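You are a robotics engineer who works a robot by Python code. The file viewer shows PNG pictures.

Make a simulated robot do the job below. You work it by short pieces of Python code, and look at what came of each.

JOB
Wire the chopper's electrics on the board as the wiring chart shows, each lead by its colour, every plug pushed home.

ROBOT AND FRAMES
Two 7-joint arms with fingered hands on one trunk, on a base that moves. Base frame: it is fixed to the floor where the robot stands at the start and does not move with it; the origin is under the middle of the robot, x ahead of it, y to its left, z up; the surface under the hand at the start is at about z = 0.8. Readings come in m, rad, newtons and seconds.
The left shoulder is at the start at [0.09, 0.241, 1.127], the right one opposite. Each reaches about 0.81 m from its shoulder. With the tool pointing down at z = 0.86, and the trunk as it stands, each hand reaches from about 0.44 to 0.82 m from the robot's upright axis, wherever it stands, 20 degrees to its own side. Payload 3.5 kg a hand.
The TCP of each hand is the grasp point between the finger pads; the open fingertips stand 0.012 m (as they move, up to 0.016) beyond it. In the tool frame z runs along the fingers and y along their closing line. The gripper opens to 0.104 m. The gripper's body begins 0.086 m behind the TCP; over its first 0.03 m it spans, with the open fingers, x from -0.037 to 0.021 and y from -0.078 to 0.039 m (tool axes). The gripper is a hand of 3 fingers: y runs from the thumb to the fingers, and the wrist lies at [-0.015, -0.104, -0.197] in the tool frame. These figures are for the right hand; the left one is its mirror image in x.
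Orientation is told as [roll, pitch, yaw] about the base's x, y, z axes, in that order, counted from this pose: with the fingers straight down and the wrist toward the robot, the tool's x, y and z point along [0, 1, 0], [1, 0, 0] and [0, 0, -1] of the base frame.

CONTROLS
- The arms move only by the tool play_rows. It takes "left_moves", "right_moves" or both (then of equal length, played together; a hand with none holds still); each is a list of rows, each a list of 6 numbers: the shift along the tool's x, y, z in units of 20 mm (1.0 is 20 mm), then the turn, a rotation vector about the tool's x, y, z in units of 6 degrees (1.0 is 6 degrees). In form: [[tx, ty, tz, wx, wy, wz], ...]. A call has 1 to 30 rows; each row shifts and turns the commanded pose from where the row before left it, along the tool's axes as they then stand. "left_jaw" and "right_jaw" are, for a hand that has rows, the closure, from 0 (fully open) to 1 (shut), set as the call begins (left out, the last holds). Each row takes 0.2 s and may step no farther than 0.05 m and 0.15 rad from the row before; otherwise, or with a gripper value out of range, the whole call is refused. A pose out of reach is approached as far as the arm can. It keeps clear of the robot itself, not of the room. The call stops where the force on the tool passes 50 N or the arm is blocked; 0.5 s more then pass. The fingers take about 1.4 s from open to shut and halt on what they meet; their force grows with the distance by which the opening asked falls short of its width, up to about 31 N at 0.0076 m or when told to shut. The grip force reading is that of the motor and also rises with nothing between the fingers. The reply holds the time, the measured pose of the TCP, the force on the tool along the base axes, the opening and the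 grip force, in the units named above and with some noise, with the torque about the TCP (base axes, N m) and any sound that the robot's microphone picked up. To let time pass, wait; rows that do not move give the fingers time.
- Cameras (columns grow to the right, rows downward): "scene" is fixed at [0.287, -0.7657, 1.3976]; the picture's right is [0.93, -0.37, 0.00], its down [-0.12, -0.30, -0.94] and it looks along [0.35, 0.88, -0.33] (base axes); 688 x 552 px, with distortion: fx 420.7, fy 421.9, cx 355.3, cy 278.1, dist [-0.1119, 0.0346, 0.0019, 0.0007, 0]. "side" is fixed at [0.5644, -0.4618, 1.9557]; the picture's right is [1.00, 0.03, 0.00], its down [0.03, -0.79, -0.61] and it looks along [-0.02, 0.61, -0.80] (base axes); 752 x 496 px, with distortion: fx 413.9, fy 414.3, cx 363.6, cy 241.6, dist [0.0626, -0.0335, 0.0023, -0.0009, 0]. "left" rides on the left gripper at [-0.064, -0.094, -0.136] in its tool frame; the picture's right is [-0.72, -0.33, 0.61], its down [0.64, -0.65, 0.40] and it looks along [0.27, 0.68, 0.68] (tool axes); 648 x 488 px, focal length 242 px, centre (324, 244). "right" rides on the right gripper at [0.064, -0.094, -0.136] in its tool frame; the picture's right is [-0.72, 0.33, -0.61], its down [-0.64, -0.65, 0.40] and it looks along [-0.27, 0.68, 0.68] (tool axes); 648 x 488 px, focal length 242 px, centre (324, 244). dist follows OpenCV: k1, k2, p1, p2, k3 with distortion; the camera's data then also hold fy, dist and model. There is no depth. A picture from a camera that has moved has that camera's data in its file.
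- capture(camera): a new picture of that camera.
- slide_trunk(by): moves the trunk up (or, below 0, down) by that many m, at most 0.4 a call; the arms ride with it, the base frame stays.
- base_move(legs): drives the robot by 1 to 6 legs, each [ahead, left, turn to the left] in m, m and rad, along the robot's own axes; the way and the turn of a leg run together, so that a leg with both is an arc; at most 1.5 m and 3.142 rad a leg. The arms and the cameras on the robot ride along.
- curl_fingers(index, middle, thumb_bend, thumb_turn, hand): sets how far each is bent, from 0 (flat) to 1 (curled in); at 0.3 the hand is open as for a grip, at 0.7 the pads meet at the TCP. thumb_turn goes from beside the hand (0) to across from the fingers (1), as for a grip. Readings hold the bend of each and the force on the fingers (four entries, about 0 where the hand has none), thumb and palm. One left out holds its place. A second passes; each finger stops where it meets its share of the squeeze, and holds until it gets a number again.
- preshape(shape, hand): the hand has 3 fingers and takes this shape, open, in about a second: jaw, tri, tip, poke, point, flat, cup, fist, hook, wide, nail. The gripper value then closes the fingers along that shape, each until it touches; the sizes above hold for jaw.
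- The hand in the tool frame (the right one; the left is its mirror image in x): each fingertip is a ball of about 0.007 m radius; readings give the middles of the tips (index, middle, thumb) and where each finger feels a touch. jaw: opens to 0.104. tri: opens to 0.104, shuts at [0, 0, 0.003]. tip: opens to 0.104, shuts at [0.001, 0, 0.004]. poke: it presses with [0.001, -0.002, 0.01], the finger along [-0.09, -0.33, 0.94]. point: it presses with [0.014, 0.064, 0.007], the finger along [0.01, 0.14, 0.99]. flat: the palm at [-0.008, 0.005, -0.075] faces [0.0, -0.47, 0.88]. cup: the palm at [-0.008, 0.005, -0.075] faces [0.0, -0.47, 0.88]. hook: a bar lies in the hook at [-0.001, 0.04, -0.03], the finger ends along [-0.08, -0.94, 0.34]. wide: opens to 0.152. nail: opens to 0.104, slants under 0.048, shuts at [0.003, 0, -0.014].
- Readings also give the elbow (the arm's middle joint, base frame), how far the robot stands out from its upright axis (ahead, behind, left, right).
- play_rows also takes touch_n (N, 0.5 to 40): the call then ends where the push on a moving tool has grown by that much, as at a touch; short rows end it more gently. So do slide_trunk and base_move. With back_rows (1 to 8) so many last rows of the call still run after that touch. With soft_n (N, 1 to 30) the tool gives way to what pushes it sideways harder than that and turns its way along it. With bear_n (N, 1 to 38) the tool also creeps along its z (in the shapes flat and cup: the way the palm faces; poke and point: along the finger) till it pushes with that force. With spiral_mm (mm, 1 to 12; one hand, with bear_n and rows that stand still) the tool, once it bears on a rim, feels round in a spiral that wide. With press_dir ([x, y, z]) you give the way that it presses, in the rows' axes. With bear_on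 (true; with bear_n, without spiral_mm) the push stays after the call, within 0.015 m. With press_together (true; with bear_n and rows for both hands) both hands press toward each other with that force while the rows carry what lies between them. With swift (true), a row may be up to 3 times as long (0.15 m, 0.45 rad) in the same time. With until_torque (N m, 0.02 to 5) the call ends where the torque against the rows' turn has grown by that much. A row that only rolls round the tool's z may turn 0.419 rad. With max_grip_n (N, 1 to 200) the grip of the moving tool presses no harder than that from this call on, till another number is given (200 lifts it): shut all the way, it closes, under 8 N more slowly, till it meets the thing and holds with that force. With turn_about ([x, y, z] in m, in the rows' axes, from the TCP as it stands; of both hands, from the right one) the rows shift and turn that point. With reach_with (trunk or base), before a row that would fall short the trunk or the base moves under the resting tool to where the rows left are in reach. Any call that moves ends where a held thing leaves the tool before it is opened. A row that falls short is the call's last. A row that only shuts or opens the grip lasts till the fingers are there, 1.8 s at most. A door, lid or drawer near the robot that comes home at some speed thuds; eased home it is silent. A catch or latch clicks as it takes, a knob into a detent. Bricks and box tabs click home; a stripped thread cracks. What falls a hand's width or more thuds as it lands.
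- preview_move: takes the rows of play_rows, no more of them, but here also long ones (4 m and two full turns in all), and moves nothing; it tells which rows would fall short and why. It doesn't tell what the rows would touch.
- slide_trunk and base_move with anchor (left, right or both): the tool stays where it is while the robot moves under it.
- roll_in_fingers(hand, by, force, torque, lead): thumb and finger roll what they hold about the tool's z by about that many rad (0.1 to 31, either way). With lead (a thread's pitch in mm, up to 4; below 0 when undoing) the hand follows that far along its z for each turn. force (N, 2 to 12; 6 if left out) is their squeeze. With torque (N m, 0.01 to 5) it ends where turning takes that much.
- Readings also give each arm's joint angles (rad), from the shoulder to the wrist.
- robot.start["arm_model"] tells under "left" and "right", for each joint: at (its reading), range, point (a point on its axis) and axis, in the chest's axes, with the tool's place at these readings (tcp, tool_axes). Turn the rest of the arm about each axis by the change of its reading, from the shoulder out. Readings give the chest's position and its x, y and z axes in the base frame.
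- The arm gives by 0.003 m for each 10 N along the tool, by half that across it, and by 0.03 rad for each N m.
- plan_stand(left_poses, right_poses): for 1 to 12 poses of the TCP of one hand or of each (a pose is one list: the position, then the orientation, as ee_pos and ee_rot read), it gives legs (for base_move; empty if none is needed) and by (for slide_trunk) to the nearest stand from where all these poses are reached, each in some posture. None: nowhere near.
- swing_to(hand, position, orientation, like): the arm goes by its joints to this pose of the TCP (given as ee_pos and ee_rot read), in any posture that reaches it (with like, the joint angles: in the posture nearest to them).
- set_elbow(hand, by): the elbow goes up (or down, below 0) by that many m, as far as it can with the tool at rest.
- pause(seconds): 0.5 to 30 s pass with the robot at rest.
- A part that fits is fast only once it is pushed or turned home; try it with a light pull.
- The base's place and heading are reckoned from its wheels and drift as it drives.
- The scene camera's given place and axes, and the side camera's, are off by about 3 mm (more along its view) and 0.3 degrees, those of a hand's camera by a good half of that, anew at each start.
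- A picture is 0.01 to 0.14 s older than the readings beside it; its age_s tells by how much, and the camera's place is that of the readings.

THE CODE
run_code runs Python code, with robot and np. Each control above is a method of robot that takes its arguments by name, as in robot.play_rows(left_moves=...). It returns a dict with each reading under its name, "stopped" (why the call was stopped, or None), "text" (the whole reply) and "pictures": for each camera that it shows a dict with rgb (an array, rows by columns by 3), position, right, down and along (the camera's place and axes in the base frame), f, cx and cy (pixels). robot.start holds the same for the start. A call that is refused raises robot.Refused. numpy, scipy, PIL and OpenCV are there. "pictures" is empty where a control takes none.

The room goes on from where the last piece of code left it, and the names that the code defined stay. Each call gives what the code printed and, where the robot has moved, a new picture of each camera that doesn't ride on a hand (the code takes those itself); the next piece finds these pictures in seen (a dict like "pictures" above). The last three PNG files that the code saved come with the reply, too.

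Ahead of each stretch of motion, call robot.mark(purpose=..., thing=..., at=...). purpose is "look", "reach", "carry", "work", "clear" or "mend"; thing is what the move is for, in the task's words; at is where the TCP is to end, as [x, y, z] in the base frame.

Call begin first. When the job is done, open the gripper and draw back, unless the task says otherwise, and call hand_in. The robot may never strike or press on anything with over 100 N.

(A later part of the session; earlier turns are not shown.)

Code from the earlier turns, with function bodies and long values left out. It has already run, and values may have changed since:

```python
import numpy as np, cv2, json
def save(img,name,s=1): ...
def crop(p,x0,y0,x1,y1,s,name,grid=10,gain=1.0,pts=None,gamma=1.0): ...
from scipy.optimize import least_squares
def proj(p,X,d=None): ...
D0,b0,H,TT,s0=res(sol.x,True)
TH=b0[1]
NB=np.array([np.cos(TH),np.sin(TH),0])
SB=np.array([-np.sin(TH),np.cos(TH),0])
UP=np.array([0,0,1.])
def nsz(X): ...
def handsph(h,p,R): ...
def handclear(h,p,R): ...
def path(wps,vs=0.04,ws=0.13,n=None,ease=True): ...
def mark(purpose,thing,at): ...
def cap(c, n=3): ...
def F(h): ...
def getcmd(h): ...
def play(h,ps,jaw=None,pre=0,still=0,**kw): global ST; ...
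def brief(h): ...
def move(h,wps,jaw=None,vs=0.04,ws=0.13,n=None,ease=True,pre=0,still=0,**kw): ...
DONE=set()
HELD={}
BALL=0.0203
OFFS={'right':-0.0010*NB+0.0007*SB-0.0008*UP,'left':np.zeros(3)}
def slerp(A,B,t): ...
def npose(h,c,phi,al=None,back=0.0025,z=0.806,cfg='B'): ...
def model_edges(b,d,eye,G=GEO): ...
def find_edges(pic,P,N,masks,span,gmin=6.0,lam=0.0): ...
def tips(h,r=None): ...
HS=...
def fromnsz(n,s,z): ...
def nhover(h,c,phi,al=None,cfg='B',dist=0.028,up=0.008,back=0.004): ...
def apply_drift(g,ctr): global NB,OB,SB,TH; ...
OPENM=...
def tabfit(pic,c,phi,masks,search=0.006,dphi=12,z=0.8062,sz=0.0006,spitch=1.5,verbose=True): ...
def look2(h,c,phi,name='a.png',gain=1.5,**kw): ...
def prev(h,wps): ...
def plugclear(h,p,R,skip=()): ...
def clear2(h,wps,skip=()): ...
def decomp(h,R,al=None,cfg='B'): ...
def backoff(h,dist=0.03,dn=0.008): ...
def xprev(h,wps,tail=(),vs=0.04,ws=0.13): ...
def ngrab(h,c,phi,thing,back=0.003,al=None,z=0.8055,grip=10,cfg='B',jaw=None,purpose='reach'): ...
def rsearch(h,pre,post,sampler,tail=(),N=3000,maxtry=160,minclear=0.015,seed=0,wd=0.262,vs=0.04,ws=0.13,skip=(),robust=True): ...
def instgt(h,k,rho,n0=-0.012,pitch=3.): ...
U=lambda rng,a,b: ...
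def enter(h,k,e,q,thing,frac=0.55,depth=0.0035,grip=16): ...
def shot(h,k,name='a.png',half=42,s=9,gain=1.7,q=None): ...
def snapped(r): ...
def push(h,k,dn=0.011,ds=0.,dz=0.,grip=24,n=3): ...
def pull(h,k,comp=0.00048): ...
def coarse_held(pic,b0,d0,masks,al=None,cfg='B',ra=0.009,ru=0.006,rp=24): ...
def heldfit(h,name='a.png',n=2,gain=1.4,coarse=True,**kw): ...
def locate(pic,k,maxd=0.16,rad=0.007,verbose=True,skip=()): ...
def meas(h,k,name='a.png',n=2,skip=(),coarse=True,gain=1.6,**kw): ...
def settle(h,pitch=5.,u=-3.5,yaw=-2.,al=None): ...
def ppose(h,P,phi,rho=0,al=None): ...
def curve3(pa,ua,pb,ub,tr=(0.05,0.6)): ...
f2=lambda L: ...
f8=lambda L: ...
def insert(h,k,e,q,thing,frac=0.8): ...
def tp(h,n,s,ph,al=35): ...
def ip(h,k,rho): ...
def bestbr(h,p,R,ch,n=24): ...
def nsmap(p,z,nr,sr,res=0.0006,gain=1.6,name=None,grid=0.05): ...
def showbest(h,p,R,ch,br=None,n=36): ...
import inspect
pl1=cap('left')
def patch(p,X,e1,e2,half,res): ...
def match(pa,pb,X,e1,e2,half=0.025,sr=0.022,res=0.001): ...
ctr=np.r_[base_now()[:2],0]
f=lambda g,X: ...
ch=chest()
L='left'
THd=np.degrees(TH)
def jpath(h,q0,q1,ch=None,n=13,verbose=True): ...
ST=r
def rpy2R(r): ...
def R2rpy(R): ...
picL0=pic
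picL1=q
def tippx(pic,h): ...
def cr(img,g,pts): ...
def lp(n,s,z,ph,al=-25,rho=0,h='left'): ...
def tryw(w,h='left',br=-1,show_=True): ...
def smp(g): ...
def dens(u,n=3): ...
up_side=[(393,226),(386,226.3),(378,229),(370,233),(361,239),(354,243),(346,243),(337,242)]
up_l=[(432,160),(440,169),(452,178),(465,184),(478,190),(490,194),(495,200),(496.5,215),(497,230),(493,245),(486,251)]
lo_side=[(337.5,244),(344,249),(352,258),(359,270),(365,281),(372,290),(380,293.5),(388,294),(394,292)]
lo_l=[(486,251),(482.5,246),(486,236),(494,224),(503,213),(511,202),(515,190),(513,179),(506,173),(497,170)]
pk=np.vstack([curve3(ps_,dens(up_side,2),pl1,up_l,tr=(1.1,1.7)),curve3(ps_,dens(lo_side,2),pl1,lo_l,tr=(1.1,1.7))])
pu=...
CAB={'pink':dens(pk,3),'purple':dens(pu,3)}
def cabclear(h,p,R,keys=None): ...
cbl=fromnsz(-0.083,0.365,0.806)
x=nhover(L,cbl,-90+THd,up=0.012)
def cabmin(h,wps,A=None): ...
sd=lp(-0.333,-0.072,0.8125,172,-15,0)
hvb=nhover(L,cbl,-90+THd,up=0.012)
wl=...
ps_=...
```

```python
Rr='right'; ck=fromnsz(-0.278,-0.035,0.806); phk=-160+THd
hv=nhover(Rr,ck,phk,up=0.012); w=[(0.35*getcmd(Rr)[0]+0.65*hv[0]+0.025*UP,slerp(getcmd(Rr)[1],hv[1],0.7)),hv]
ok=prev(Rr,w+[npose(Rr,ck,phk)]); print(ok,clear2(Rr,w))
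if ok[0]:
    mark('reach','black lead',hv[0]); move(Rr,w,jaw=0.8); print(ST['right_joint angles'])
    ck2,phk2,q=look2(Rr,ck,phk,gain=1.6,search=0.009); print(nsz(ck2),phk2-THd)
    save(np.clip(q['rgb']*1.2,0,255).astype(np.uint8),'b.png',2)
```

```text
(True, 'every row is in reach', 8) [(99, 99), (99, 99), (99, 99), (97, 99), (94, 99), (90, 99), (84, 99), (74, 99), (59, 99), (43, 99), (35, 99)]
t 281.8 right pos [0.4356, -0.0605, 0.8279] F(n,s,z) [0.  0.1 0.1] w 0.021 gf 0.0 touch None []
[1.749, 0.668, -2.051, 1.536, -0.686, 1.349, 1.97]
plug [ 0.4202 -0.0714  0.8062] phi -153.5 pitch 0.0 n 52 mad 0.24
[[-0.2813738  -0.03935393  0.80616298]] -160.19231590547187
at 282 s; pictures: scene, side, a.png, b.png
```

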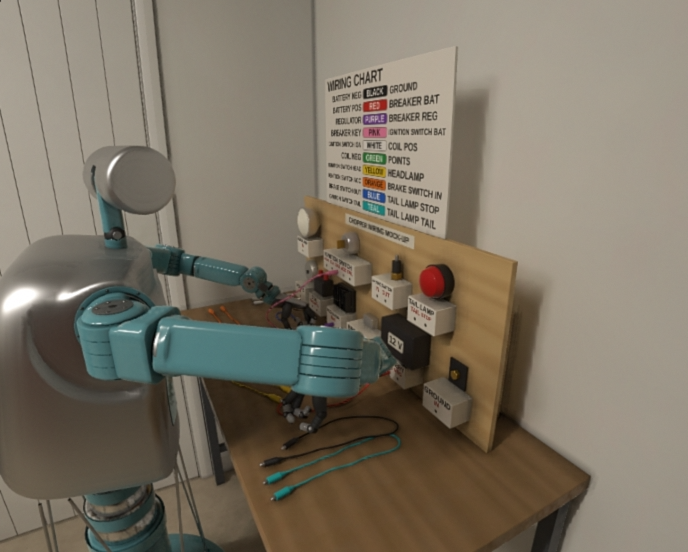

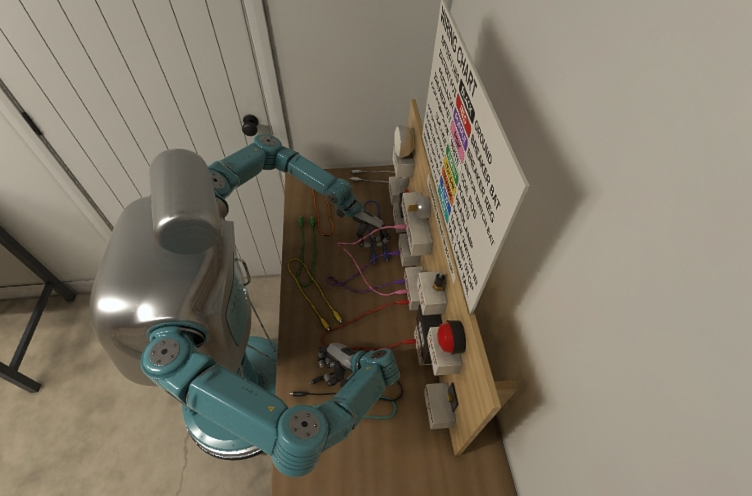

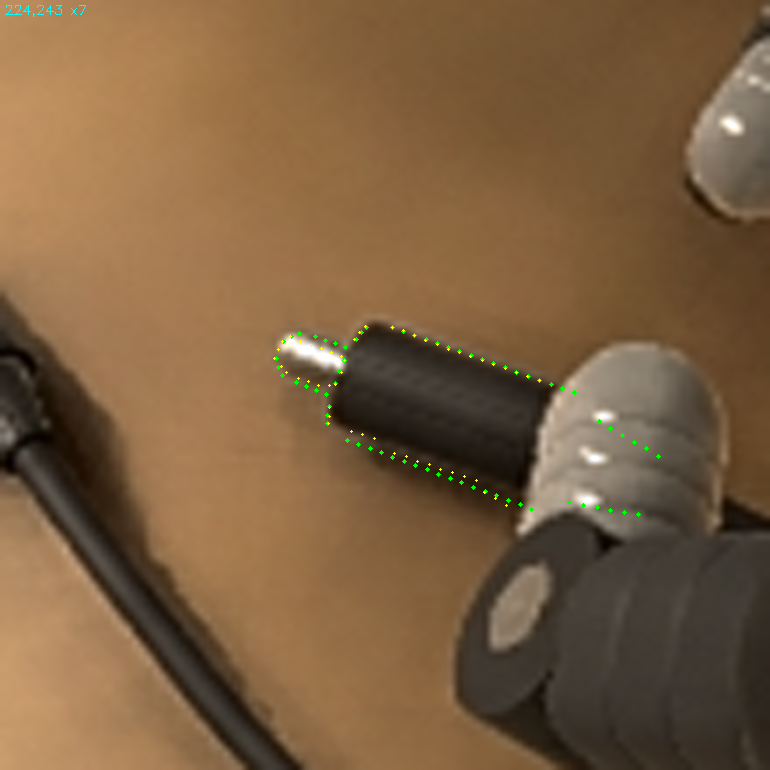

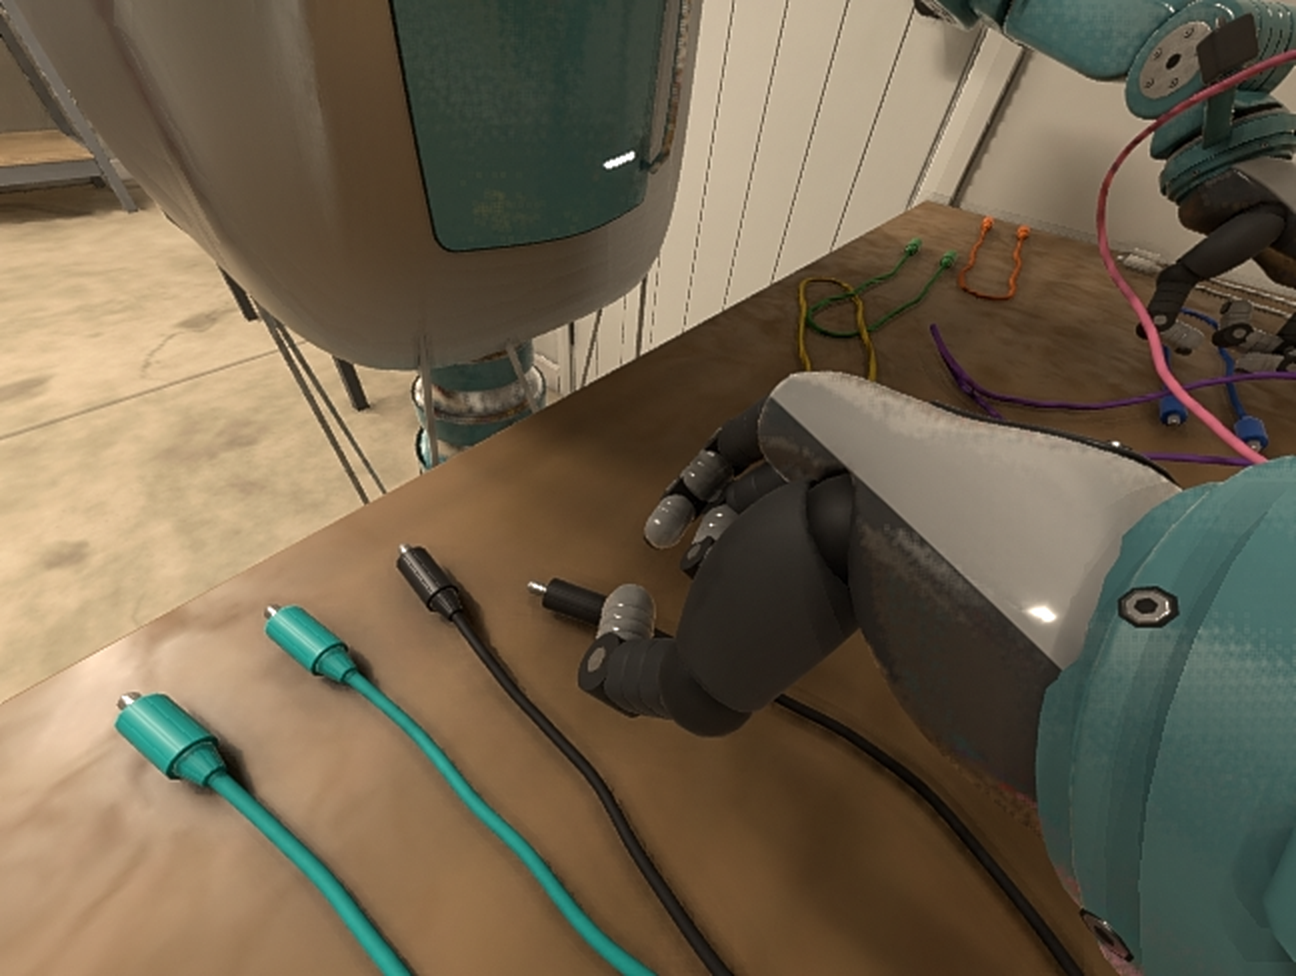

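```python
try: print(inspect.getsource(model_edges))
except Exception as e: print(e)
GEO=model_edges.__defaults__[0]; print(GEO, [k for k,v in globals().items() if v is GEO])
def sizefit(pic,c,phi,masks,z0=0.7996,it=3):
    eye=np.array(pic['position']); x=np.array([c[0],c[1],np.radians(phi),GEO['RB'],GEO['BALL']-GEO['LB']])
    def M(x):
        d=np.array([np.cos(x[2]),np.sin(x[2]),0]); G_=dict(GEO); G_['RB']=x[3]; G_['BALL']=GEO['LB']+x[4]; return np.array([x[0],x[1],z0+x[3]])+(BALL+x[4]-GEO['BALL']+GEO['LB'])*d,d,eye,G_
    for sp in(3,2,1.5):
        P,N,T=model_edges(*M(x)); idx,obs,nn,g_=find_edges(pic,P,N,masks,sp,gmin=3)
        rr=lambda x:((proj(pic,model_edges(*M(x))[0][idx])-obs)*nn).sum(1)/(0.3+3/g_)
        x=least_squares(rr,x,x_scale=[1e-3,1e-3,.03,1e-3,1e-3],loss='cauchy',max_nfev=20).x
    print('RB %.2f pin %.2f'%(x[3]*1e3,x[4]*1e3),nsz(np.r_[x[:2],0])[0].round(4),'phi %.1f'%(np.degrees(x[2])-THd),len(idx),np.median(np.abs(rr(x))).round(2)); return x
sizefit(q,ck2,phk2,[OPENM[Rr]])
for n_,s_,ph_ in((-0.333,-0.073,175),(-0.343,-0.115,-175),(-0.343,-0.156,-175)):
    c_,p_,_,_=tabfit(q,fromnsz(n_,s_,0.806),ph_+THd,[OPENM[Rr]],search=0.008); sizefit(q,c_,p_,[OPENM[Rr]])
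```

```text
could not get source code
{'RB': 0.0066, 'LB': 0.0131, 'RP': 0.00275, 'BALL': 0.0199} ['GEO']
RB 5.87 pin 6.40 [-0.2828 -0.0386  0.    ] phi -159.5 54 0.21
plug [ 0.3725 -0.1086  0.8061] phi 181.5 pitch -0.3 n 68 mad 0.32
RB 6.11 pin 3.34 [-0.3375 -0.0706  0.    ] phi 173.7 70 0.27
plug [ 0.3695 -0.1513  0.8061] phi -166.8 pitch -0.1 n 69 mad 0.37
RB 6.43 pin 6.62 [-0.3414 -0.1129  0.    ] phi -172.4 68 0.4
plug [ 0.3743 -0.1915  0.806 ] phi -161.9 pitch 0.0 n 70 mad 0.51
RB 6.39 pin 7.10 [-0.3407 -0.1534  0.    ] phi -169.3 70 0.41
at 282 s; pictures: none, as the robot has not moved
```

```python
GEO['RB']=0.0059
ck2,phk2,_,_=tabfit(q,ck2,phk2,[OPENM[Rr]],search=0.002,z=0.8055); print(nsz(ck2))
r=ngrab(Rr,ck2,phk2,'black lead',back=0.0035,z=0.8053)
heldfit(Rr,gain=1.6); print(ST['right_joint angles'])
```

```text
plug [ 0.4192 -0.0706  0.8055] phi -153.0 pitch -0.2 n 54 mad 0.11
[[-0.28229451 -0.03844676  0.80547647]]
t 283.3 right pos [0.4183, -0.0708, 0.7937] F(n,s,z) [ 0.2 -0.6  8.3] w 0.0217 gf 0.0 touch [[-2.2, 21.3, -8.7], [-12.3, -1.4, -25.2], [-0.9, -20.5, -6.7]] []
   ff [3.7, 0.5, 0.0, 0.0, 4.4, 0.1] pinch z 0.8056
t 284.7 right pos [0.4175, -0.0704, 0.7935] F(n,s,z) [-0.   1.6  6.3] w 0.0111 gf 10.3 touch [[2.4, 8.5, -11.0], None, [1.6, -7.7, -14.9]] []
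   ff [11.1, 0.1, 0.0, 0.0, 7.1, 0.0] tips [[3.0, 11.7, -15.7], [3.1, -12.7, -17.3]]
ball [24.2  1.8 -2.2] yaw 5.4 (prior -1.0) pitch 2.2 lever 24.8 u 0.1 dy -0.1 n 51 mad 0.24 
[1.682, 0.696, -2.077, 1.569, -0.735, 1.276, 1.936]
at 285 s; pictures: scene, side, a.png
```

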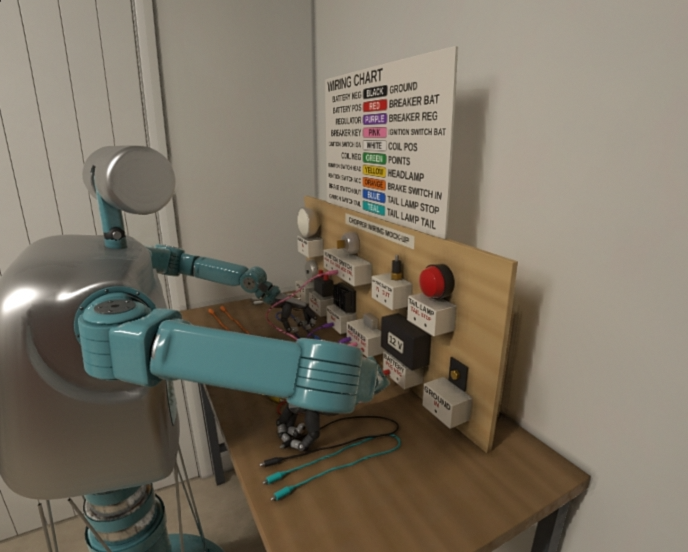

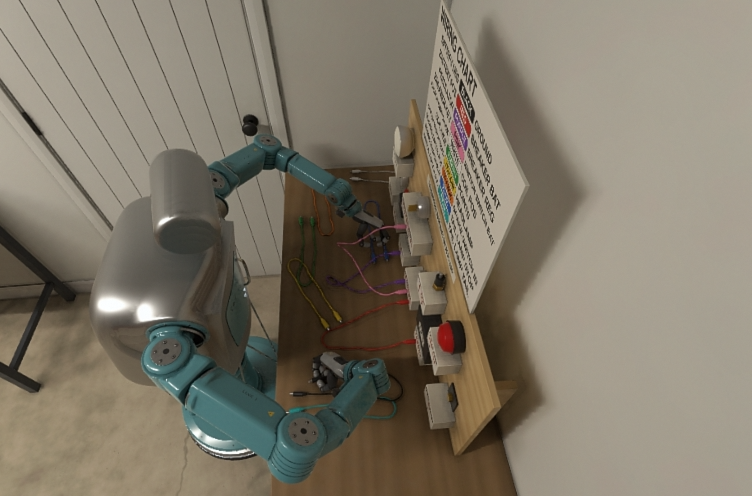

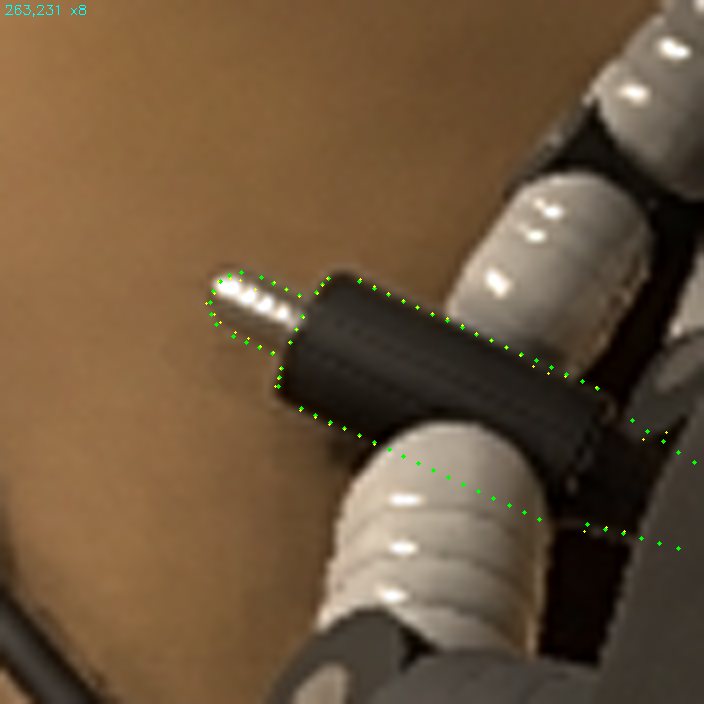

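```python
def rp(n,s,z,ph,rho=0,al=35,h='right'): return ppose(h,fromnsz(n,s,z),ph+np.degrees(TH),rho,np.radians(al))
settle(Rr,pitch=5,u=-4,yaw=0)
p0,Ra=getcmd(Rr); pre=[(p0+0.02*UP,Ra)]
best_=None
for rho in(30,):
    tgt=instgt(Rr,'ground',rho,n0=-0.016); post=[(tgt[0]-0.03*NB+0.004*UP,tgt[1]),tgt]
    smp=lambda g:[rp(U(g,-0.29,-0.19),U(g,-0.16,-0.06),U(g,0.86,0.93),U(g,-120,-80),U(g,-10,25)),rp(U(g,-0.2,-0.11),U(g,-0.2,-0.13),U(g,0.86,0.92),U(g,-55,-20),U(g,10,40))]
    w=rsearch(Rr,pre,post,smp,tail=[(tgt[0]+0.03*NB,tgt[1])],N=1500)
if w:
    print(clear2(Rr,w)); mark('carry','black lead',tgt[0]); move(Rr,w,max_grip_n=10); print(ST['right_joint angles'])
    e,q,o=meas(Rr,'ground',gain=1.3)
    ps_=cap('side'); nsmap(ps_,0.805,(-0.42,0.08),(-0.35,0.25),res=0.0006,gain=1.7,name='b.png')
```

```text
try 1 rows 25 [([-0.193, -0.097, 0.859], [-105.0, 11.0]), ([-0.123, -0.135, 0.881], [-40.0, 18.0])]
[(0, 99), (16, 99), (30, 99), (40, 99), (47, 99), (42, 99), (33, 99), (29, 99), (33, 99), (37, 99), (43, 99), (52, 99), (63, 99), (76, 99), (79, 99), (80, 99), (81, 99), (80, 99), (78, 99), (74, 99), (69, 99), (63, 99), (57, 99), (51, 99), (38, 99), (22, 99)]
t 290.3 right pos [0.6772, -0.1507, 0.8493] F(n,s,z) [-0.1 -0.6 -0.9] w 0.0068 gf 5.1 touch [[2.8, 5.4, -13.3], None, [3.1, -7.7, -13.2]] []
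[1.948, 0.902, -2.121, 1.778, -2.03, 1.059, -0.213]
holes {'ground': [0.0, -0.0]} true-cmd [-0.7  4.6 -1.4]
ball [25.3  0.4 -1.7] yaw 3.7 (prior -0.7) pitch 11.0 lever 25.1 u -2.5 dy 0.3 n 55 mad 0.10 
ball-hole [-13.9  -0.8   2.1] axis s,z deg [-6.1  3.3]
at 290 s; pictures: scene, side, a.png, b.png
```

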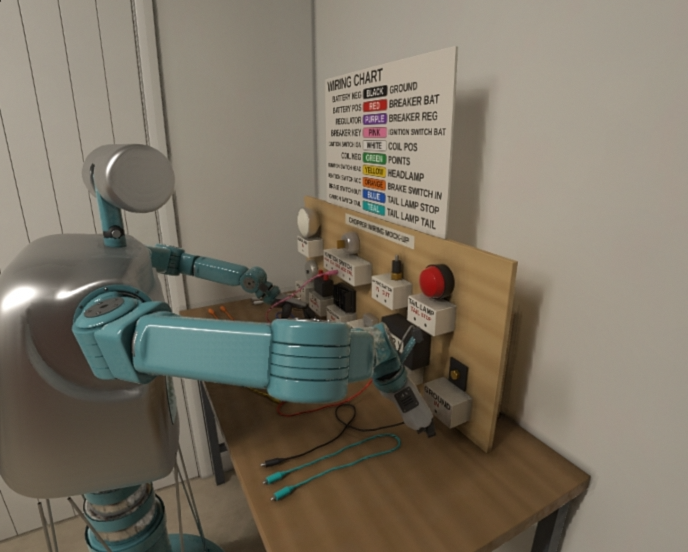

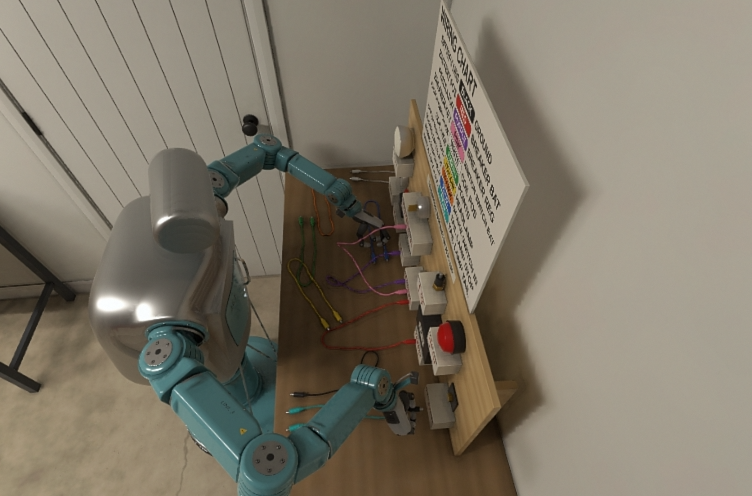

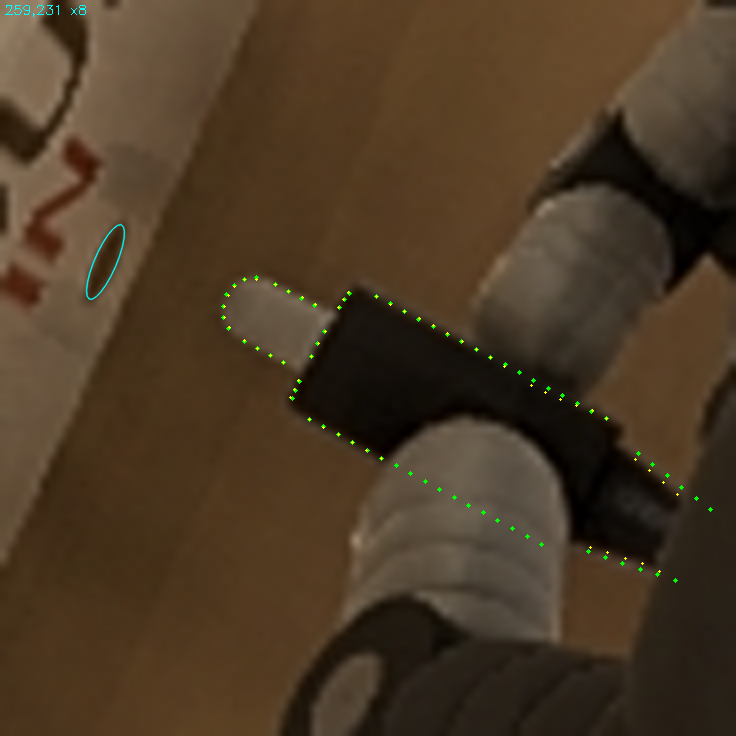

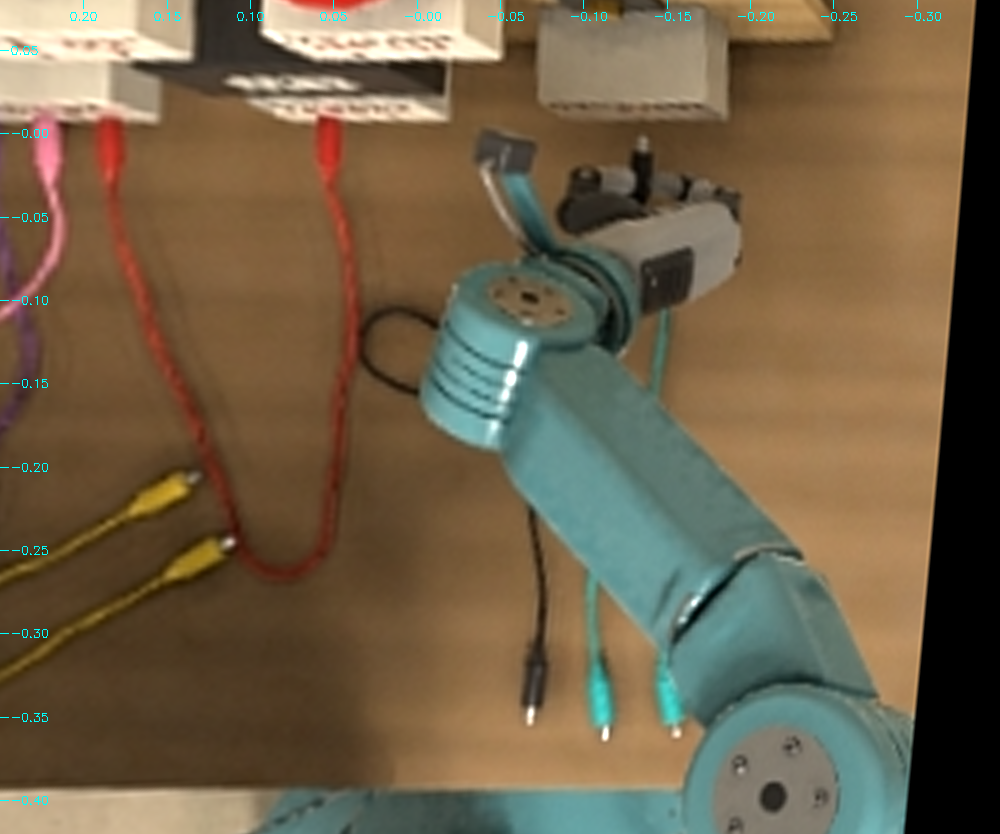

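```python
sh=-0.0035*SB; fD=apply_drift(np.array([sh[0],sh[1],0.]),ctr); THd=np.degrees(TH)
OFFS[L]=-0.0009*NB-0.0003*SB
for k in CAB: CAB[k]=CAB[k]+sh
e,q,o=meas(Rr,'ground',gain=1.3,name='b.png')
ok=insert(Rr,'ground',e,q,'black lead'); print(ok,DONE)
```

```text
holes {'ground': [0.0, -0.0]} true-cmd [-0.7  1.1 -1.3]
ball [25.3  0.4 -1.7] yaw 3.7 (prior -0.7) pitch 11.0 lever 25.1 u -2.4 dy 0.3 n 54 mad 0.09 
ball-hole [-14.   -0.8   2.3] axis s,z deg [-6.1  3.3]
clear -3.9 99.0 every row is in reach
t 291.8 right pos [0.6935, -0.1505, 0.848] F(n,s,z) [-4.  -0.1  0.8] w 0.0064 gf 11.7 touch [[1.1, 3.6, -11.2], None, [2.7, -6.7, -12.1]] []
   ff [7.6, 0.1, 0.0, 0.1, 8.1, 0.0]
t 293.2 right pos [0.7011, -0.1494, 0.8486] F(n,s,z) [-17.6   2.2   1.3] w 0.0064 gf 30.5 touch [[2.5, 4.8, -9.2], None, [1.1, -6.9, -12.0]] ['heard: snap']
{'h': 'right', 'k': 'ground', 'cmd': array([-9.3, -2.1,  2.9]), 'meas': array([-17. ,  -3.2,   0.9]), 'F': array([-17.6,   2.2,   1.3])}
t 294.1 right pos [0.6996, -0.1495, 0.8492] F(n,s,z) [ 2.8 -0.6 -0.6] w 0.006 gf 10.1 touch [[1.9, 5.6, -11.0], None, [0.7, -6.6, -12.1]] []
{'h': 'right', 'k': 'ground', 'cmd': array([-19.1,  -1.5,   2.9]), 'meas': array([-17.9,  -1.9,   1.6]), 'F': array([ 2.8, -0.6, -0.6])}
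held True
True {'k_bat', 'bat_pos', 'k_reg', 'i_bat', 'ground', 'k_key', 'reg'}
at 294 s; pictures: scene, side, b.png, a.png
```

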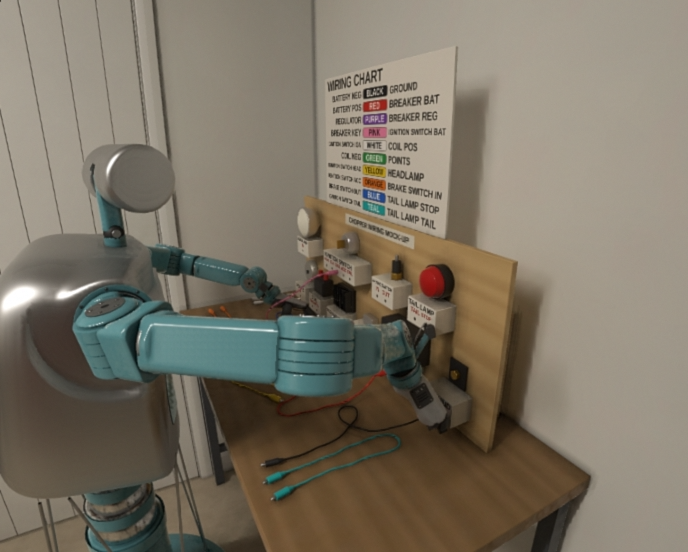

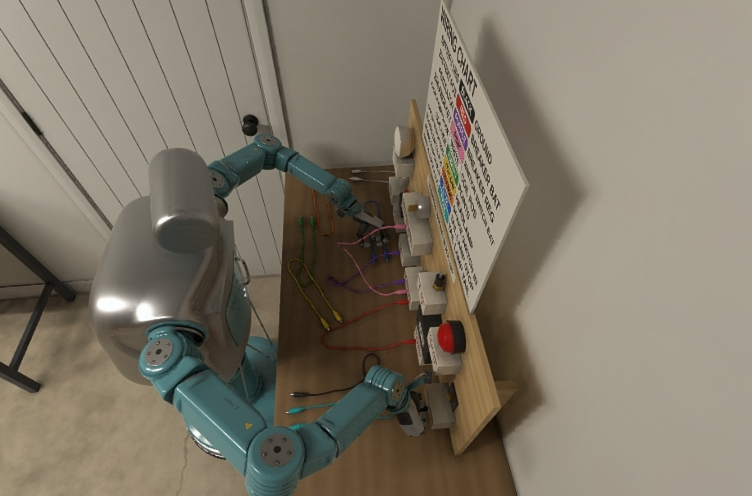

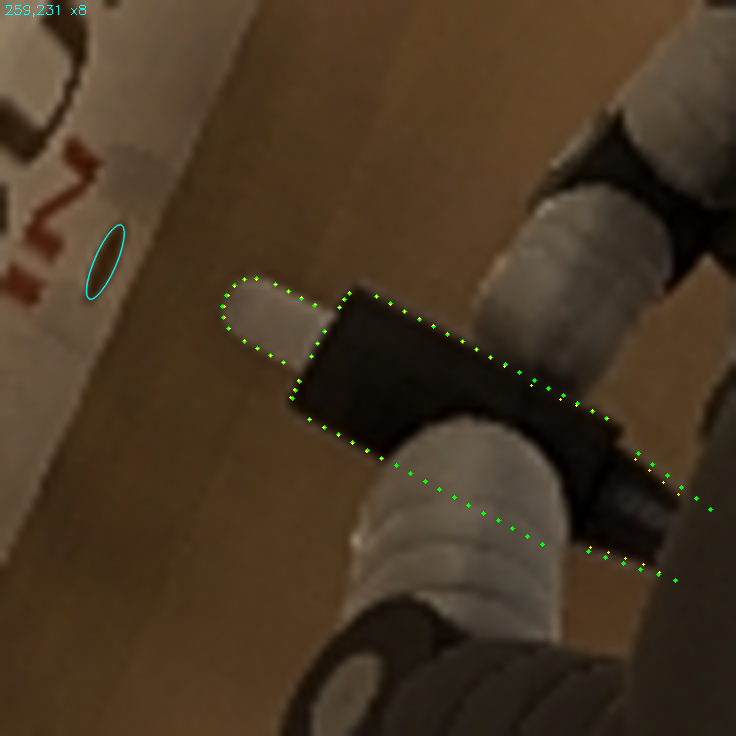

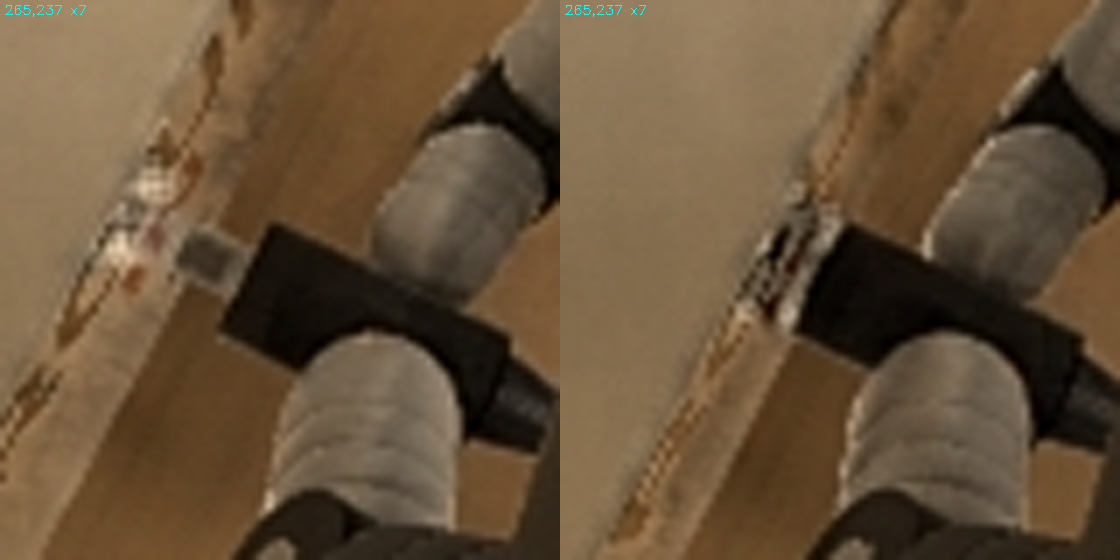

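```python
ck=fromnsz(-0.3365,-0.067,0.8055); phk=176+THd
hv=nhover(Rr,ck,phk,up=0.012); pre=[backoff(Rr)]
smp=lambda g:[rp(U(g,-0.2,-0.11),U(g,-0.2,-0.11),U(g,0.88,0.94),U(g,-60,-25),U(g,5,35)),rp(U(g,-0.32,-0.22),U(g,-0.16,-0.06),U(g,0.86,0.93),U(g,-135,-95),U(g,-10,20))]
w=rsearch(Rr,pre,[hv],smp,tail=[npose(Rr,ck,phk)],N=1500,minclear=0.03)
def leave(h,w,thing,nxt,jaw=0.8,**kw):
    ps=path([getcmd(h)]+w); mark('clear',thing,w[0][0]); 
    r=play(h,ps,jaw=jaw,pre=1,max_grip_n=10) if nxt is None else None
    if nxt is not None:
        mark('reach',nxt,w[-1][0]); r=play(h,ps,jaw=jaw,pre=1,max_grip_n=10)
    brief(h); print(ST[h+'_joint angles']); return r
if w:
    print(clear2(Rr,w,skip=('ground',))); leave(Rr,w,'black lead','black lead')
    ck2,phk2,q=look2(Rr,ck,phk,gain=1.6,search=0.009,z=0.8055); print(nsz(ck2),phk2-THd)
    ps_=cap('side'); nsmap(ps_,0.805,(-0.42,0.08),(-0.35,0.25),res=0.0006,gain=1.7,name='b.png')
```

```text
try 1 rows 29 [([-0.157, -0.13, 0.876], [-53.0, 24.0]), ([-0.225, -0.098, 0.861], [-95.0, 16.0])]
[(-3, 99), (7, 99), (25, 99), (39, 99), (52, 99), (64, 99), (71, 99), (71, 99), (71, 99), (72, 99), (72, 99), (72, 99), (72, 99), (70, 99), (68, 99), (66, 99), (63, 99), (61, 99), (59, 99), (57, 99), (55, 99), (53, 99), (51, 99), (49, 99), (47, 99), (44, 99), (42, 99), (39, 99), (37, 99), (35, 99)]
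t 301.3 right pos [0.3816, -0.1067, 0.8274] F(n,s,z) [-0.7  1.   0.2] w 0.0213 gf 0.1 touch None []
[1.618, 1.14, -1.915, 1.908, -0.845, 1.114, 2.244]
plug [ 0.3741 -0.1101  0.8055] phi 182.3 pitch -0.3 n 40 mad 0.42
[[-0.331655   -0.06898606  0.80551073]] 175.66008917359997
at 301 s; pictures: scene, side, a.png, b.png
```

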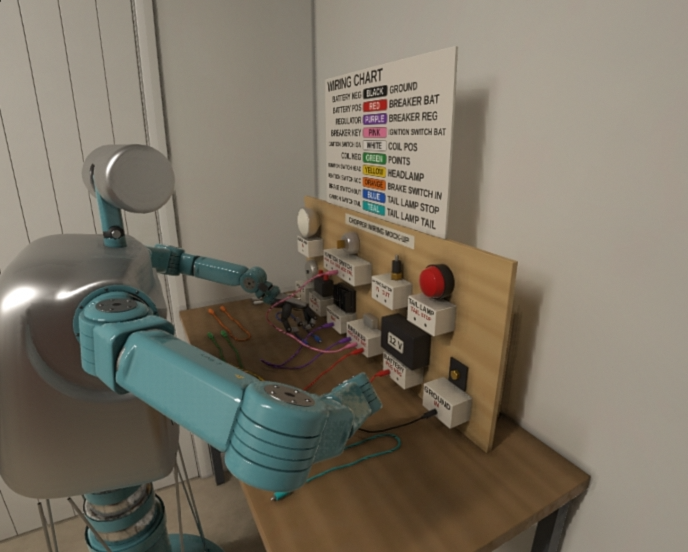

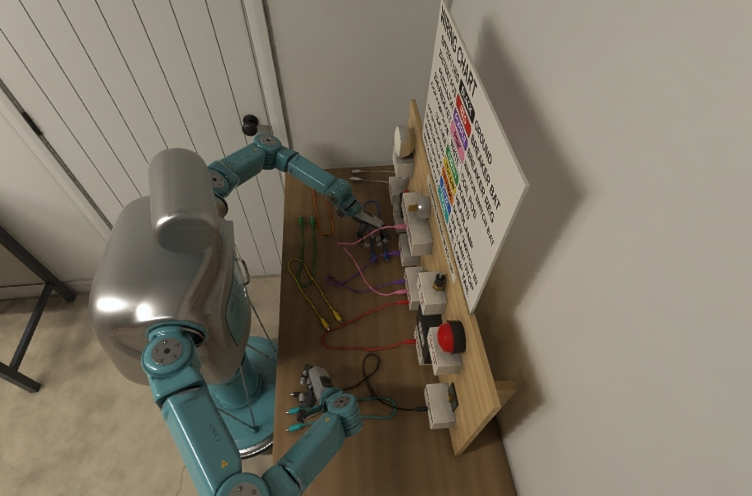

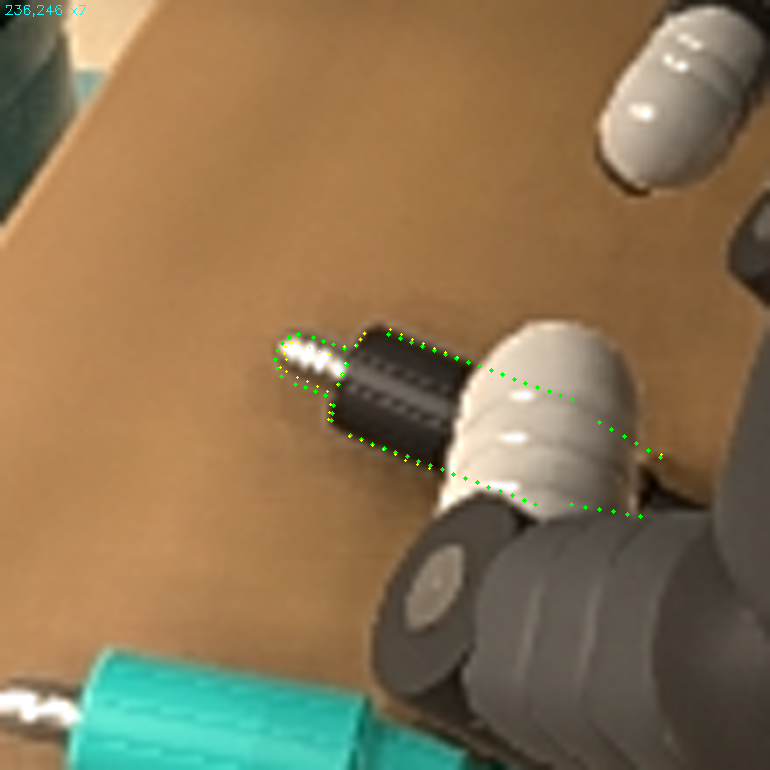

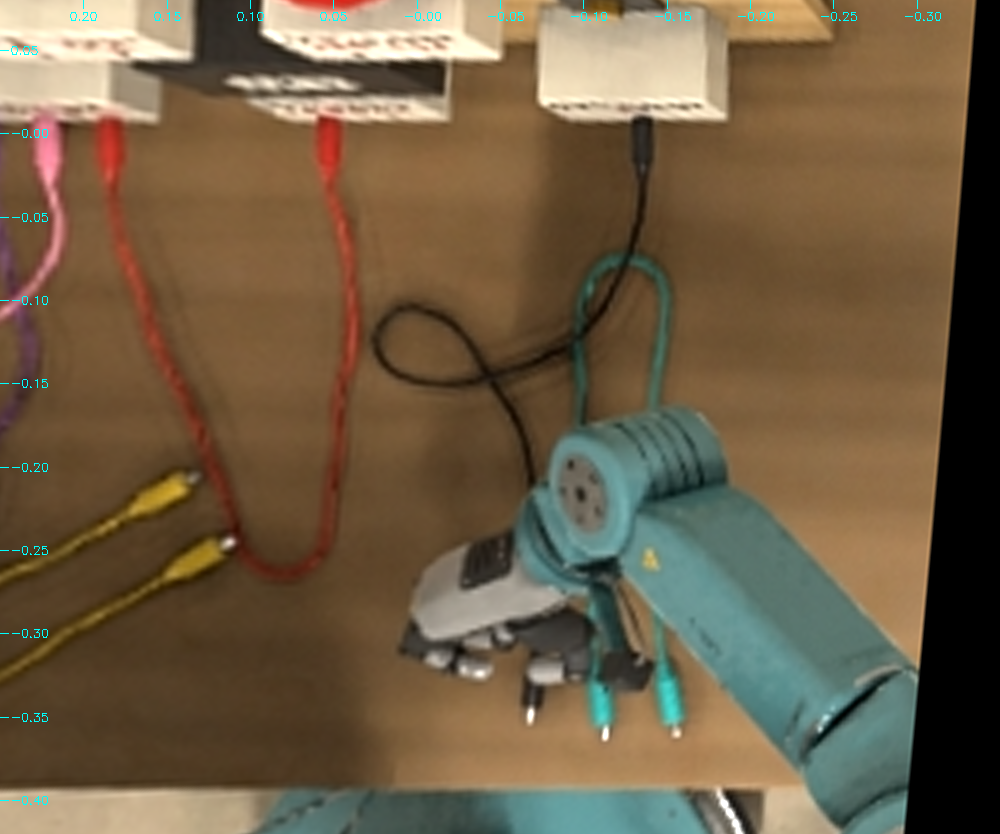

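```python
r=ngrab(Rr,ck2,phk2,'black lead',back=0.003,z=0.8056)
heldfit(Rr,gain=1.3); print(ST['right_joint angles'])
settle(Rr,pitch=9,u=-3,yaw=2)
p0,Ra=getcmd(Rr); pre=[(p0+0.02*UP,Ra)]
for rho in(30,40,50,60):
    tgt=instgt(Rr,'bat_neg',rho,n0=-0.016); fin=(tgt[0]+0.023*NB,tgt[1]); print(rho,'hc %.1f pc %.1f'%(handclear(Rr,*fin)*1e3,plugclear(Rr,*fin)*1e3),showbest(Rr,*fin,ch,-1),np.round(decomp(Rr,tgt[1])),nsz(fin[0]+fin[1]@HS[0,:3])[0].round(3))
```

```text
t 302.8 right pos [0.3731, -0.1093, 0.799] F(n,s,z) [ 4.3 -0.8 21.6] w 0.0214 gf 0.2 touch [None, None, [2.0, -40.6, -12.0]] []
   ff [0.0, 0.0, 0.0, 0.0, 21.4, 0.0] pinch z 0.8135
t 304.8 right pos [0.373, -0.1092, 0.7988] F(n,s,z) [ 2.2  0.5 17.2] w 0.0063 gf 10.1 touch [[0.4, 3.2, -8.5], None, [1.7, -35.6, -15.0]] []
   ff [10.1, 0.0, 0.1, 0.0, 23.9, 0.0] tips [[2.9, 8.8, -12.5], [6.7, -13.3, -15.1]]
ball [19.6  0.1  3.8] yaw 6.3 (prior 2.1) pitch -3.7 lever 23.4 u -4.3 dy -0.2 n 47 mad 0.26 
[1.559, 1.127, -1.939, 1.897, -0.885, 1.058, 2.22]
30 hc 1.6 pc 10.9 0.32 q[1.2, 0.5, -1.1, 1.6, 0.7, -1.7, 2.7] elb[-0.3, -0.21, 1.0] hc2 [13. 30.] [-1.700e-02  1.000e-03  1.027e+00]
40 hc -7.6 pc 16.1 0.38 q[1.1, 0.5, -0.9, 1.6, 0.7, -1.6, 2.6] elb[-0.32, -0.22, 0.98] hc-8 [14. 40.] [-0.017 -0.028  1.026]
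50 hc -8.8 pc 20.3 0.46 q[1.0, 0.5, -0.7, 1.6, 0.8, -1.5, 2.5] elb[-0.33, -0.22, 0.96] hc-9 [15. 50.] [-0.017 -0.056  1.02 ]
60 hc -6.7 pc 23.8 0.48 q[0.9, 0.5, -0.5, 1.6, 0.9, -1.5, 2.5] elb[-0.35, -0.22, 0.93] hc-7 [15. 60.] [-0.017 -0.083  1.009]
at 305 s; pictures: scene, side, a.png
```

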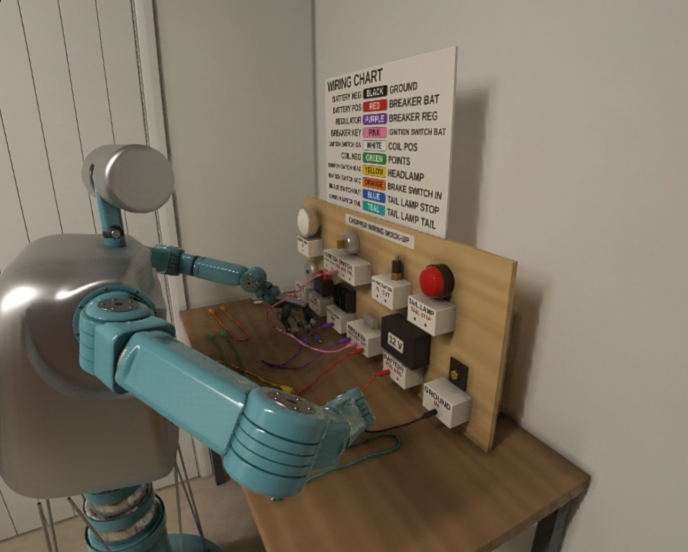

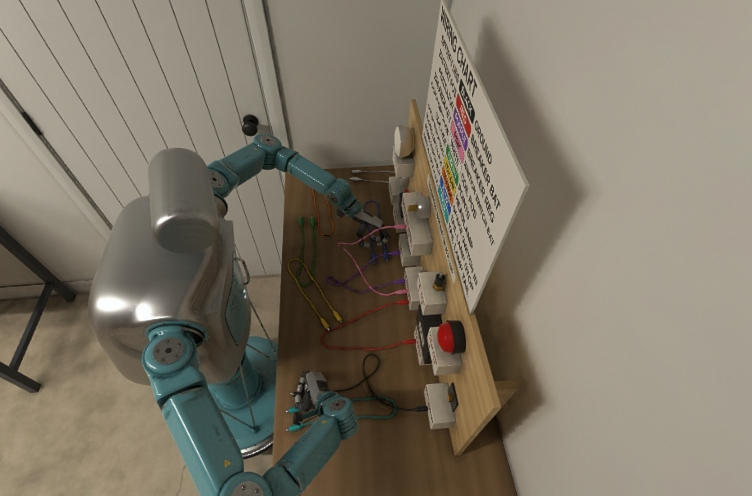

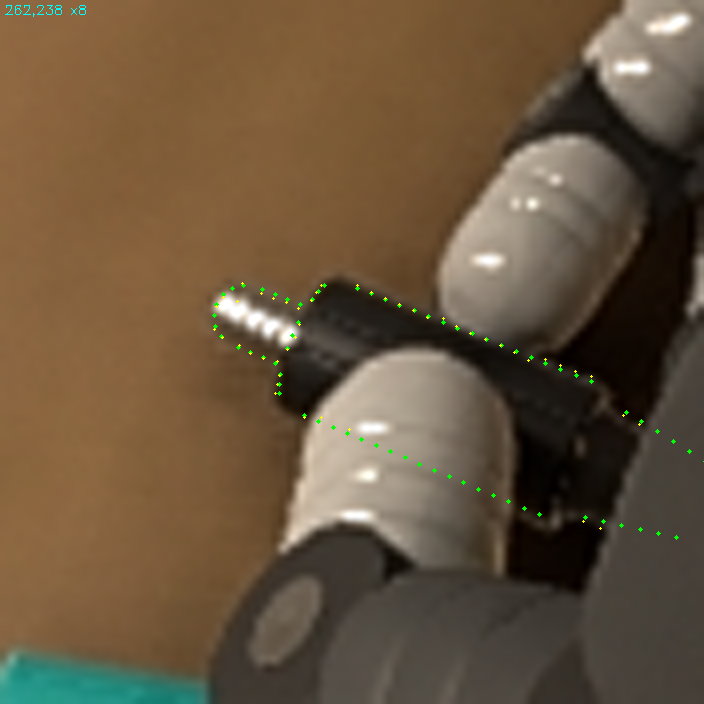

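```python
mark('carry','black lead',H['bat_neg']-0.03*NB)
move(Rr,[(p0+0.025*UP,Ra)],n=3,max_grip_n=10); print(ST['right_finger forces'],tips(Rr))
heldfit(Rr,gain=1.3)
```

```text
t 305.8 right pos [0.371, -0.1108, 0.8173] F(n,s,z) [-0.5  0.6 -0.7] w 0.0059 gf 4.7 touch [[-1.2, 5.6, -7.5], None, [0.3, -8.0, -7.5]] []
[4.5, 0.0, 0.1, 0.1, 4.5, 0.1] [[ 0.0027  0.0096 -0.0131]
 [-0.0096 -0.0022 -0.0573]
 [ 0.0038 -0.0134 -0.0154]]
ball [16.8 -3.2  5.9] yaw -3.1 (prior -0.5) pitch -7.8 lever 23.5 u -5.7 dy -0.1 n 48 mad 0.25
at 306 s; pictures: scene, side, a.png
```

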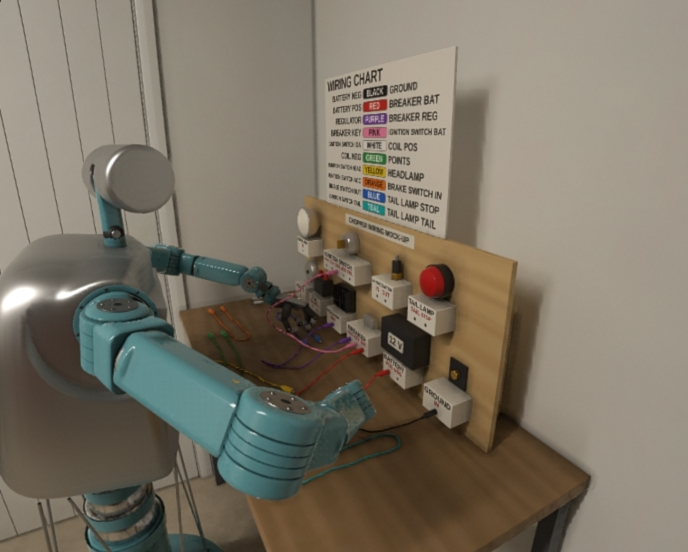

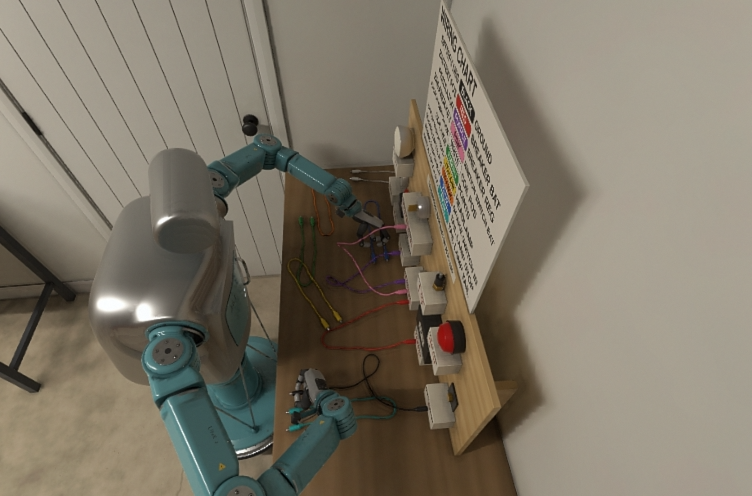

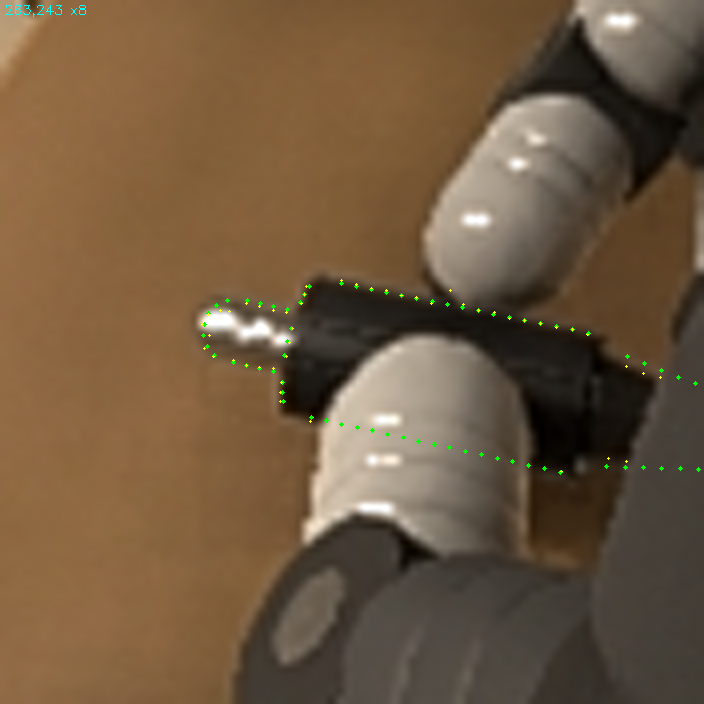

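```python
HB=HELD[Rr]
for rho in(45,55):
    settle(Rr,pitch=-4,u=-5.5,yaw=-3)
    tgt=instgt(Rr,'bat_neg',rho,n0=-0.016); fin=(tgt[0]+0.023*NB,tgt[1]); print(rho,'hc %.1f pc %.1f'%(handclear(Rr,*fin)*1e3,plugclear(Rr,*fin)*1e3),showbest(Rr,*fin,ch,-1))
    post=[(tgt[0]-0.03*NB+0.004*UP,tgt[1]),tgt]
    smp=lambda g:[rp(U(g,-0.30,-0.18),U(g,-0.06,0.06),U(g,0.86,0.96),U(g,105,140),U(g,-15,35)),rp(U(g,-0.2,-0.09),U(g,-0.02,0.07),U(g,0.87,0.95),U(g,45,80),U(g,10,60))]
    w=rsearch(Rr,[],post,smp,tail=[(tgt[0]+0.03*NB,tgt[1])],N=1500,maxtry=120)
    if w: break
if w: print(clear2(Rr,w),cabmin(Rr,w))
```

```text
45 hc 9.2 pc 20.1 0.32 q[0.9, 0.4, -0.6, 1.7, 0.4, -1.7, 2.7] elb[-0.35, -0.18, 0.92] hc9
no path 120 {' joint 3, 7 at its end (': 120}
55 hc 9.6 pc 24.0 0.37 q[0.8, 0.3, -0.4, 1.7, 0.5, -1.6, 2.6] elb[-0.36, -0.17, 0.9] hc10
no path 120 {' joint 3, 7 at its end (': 120}
at 306 s; pictures: scene, side
```

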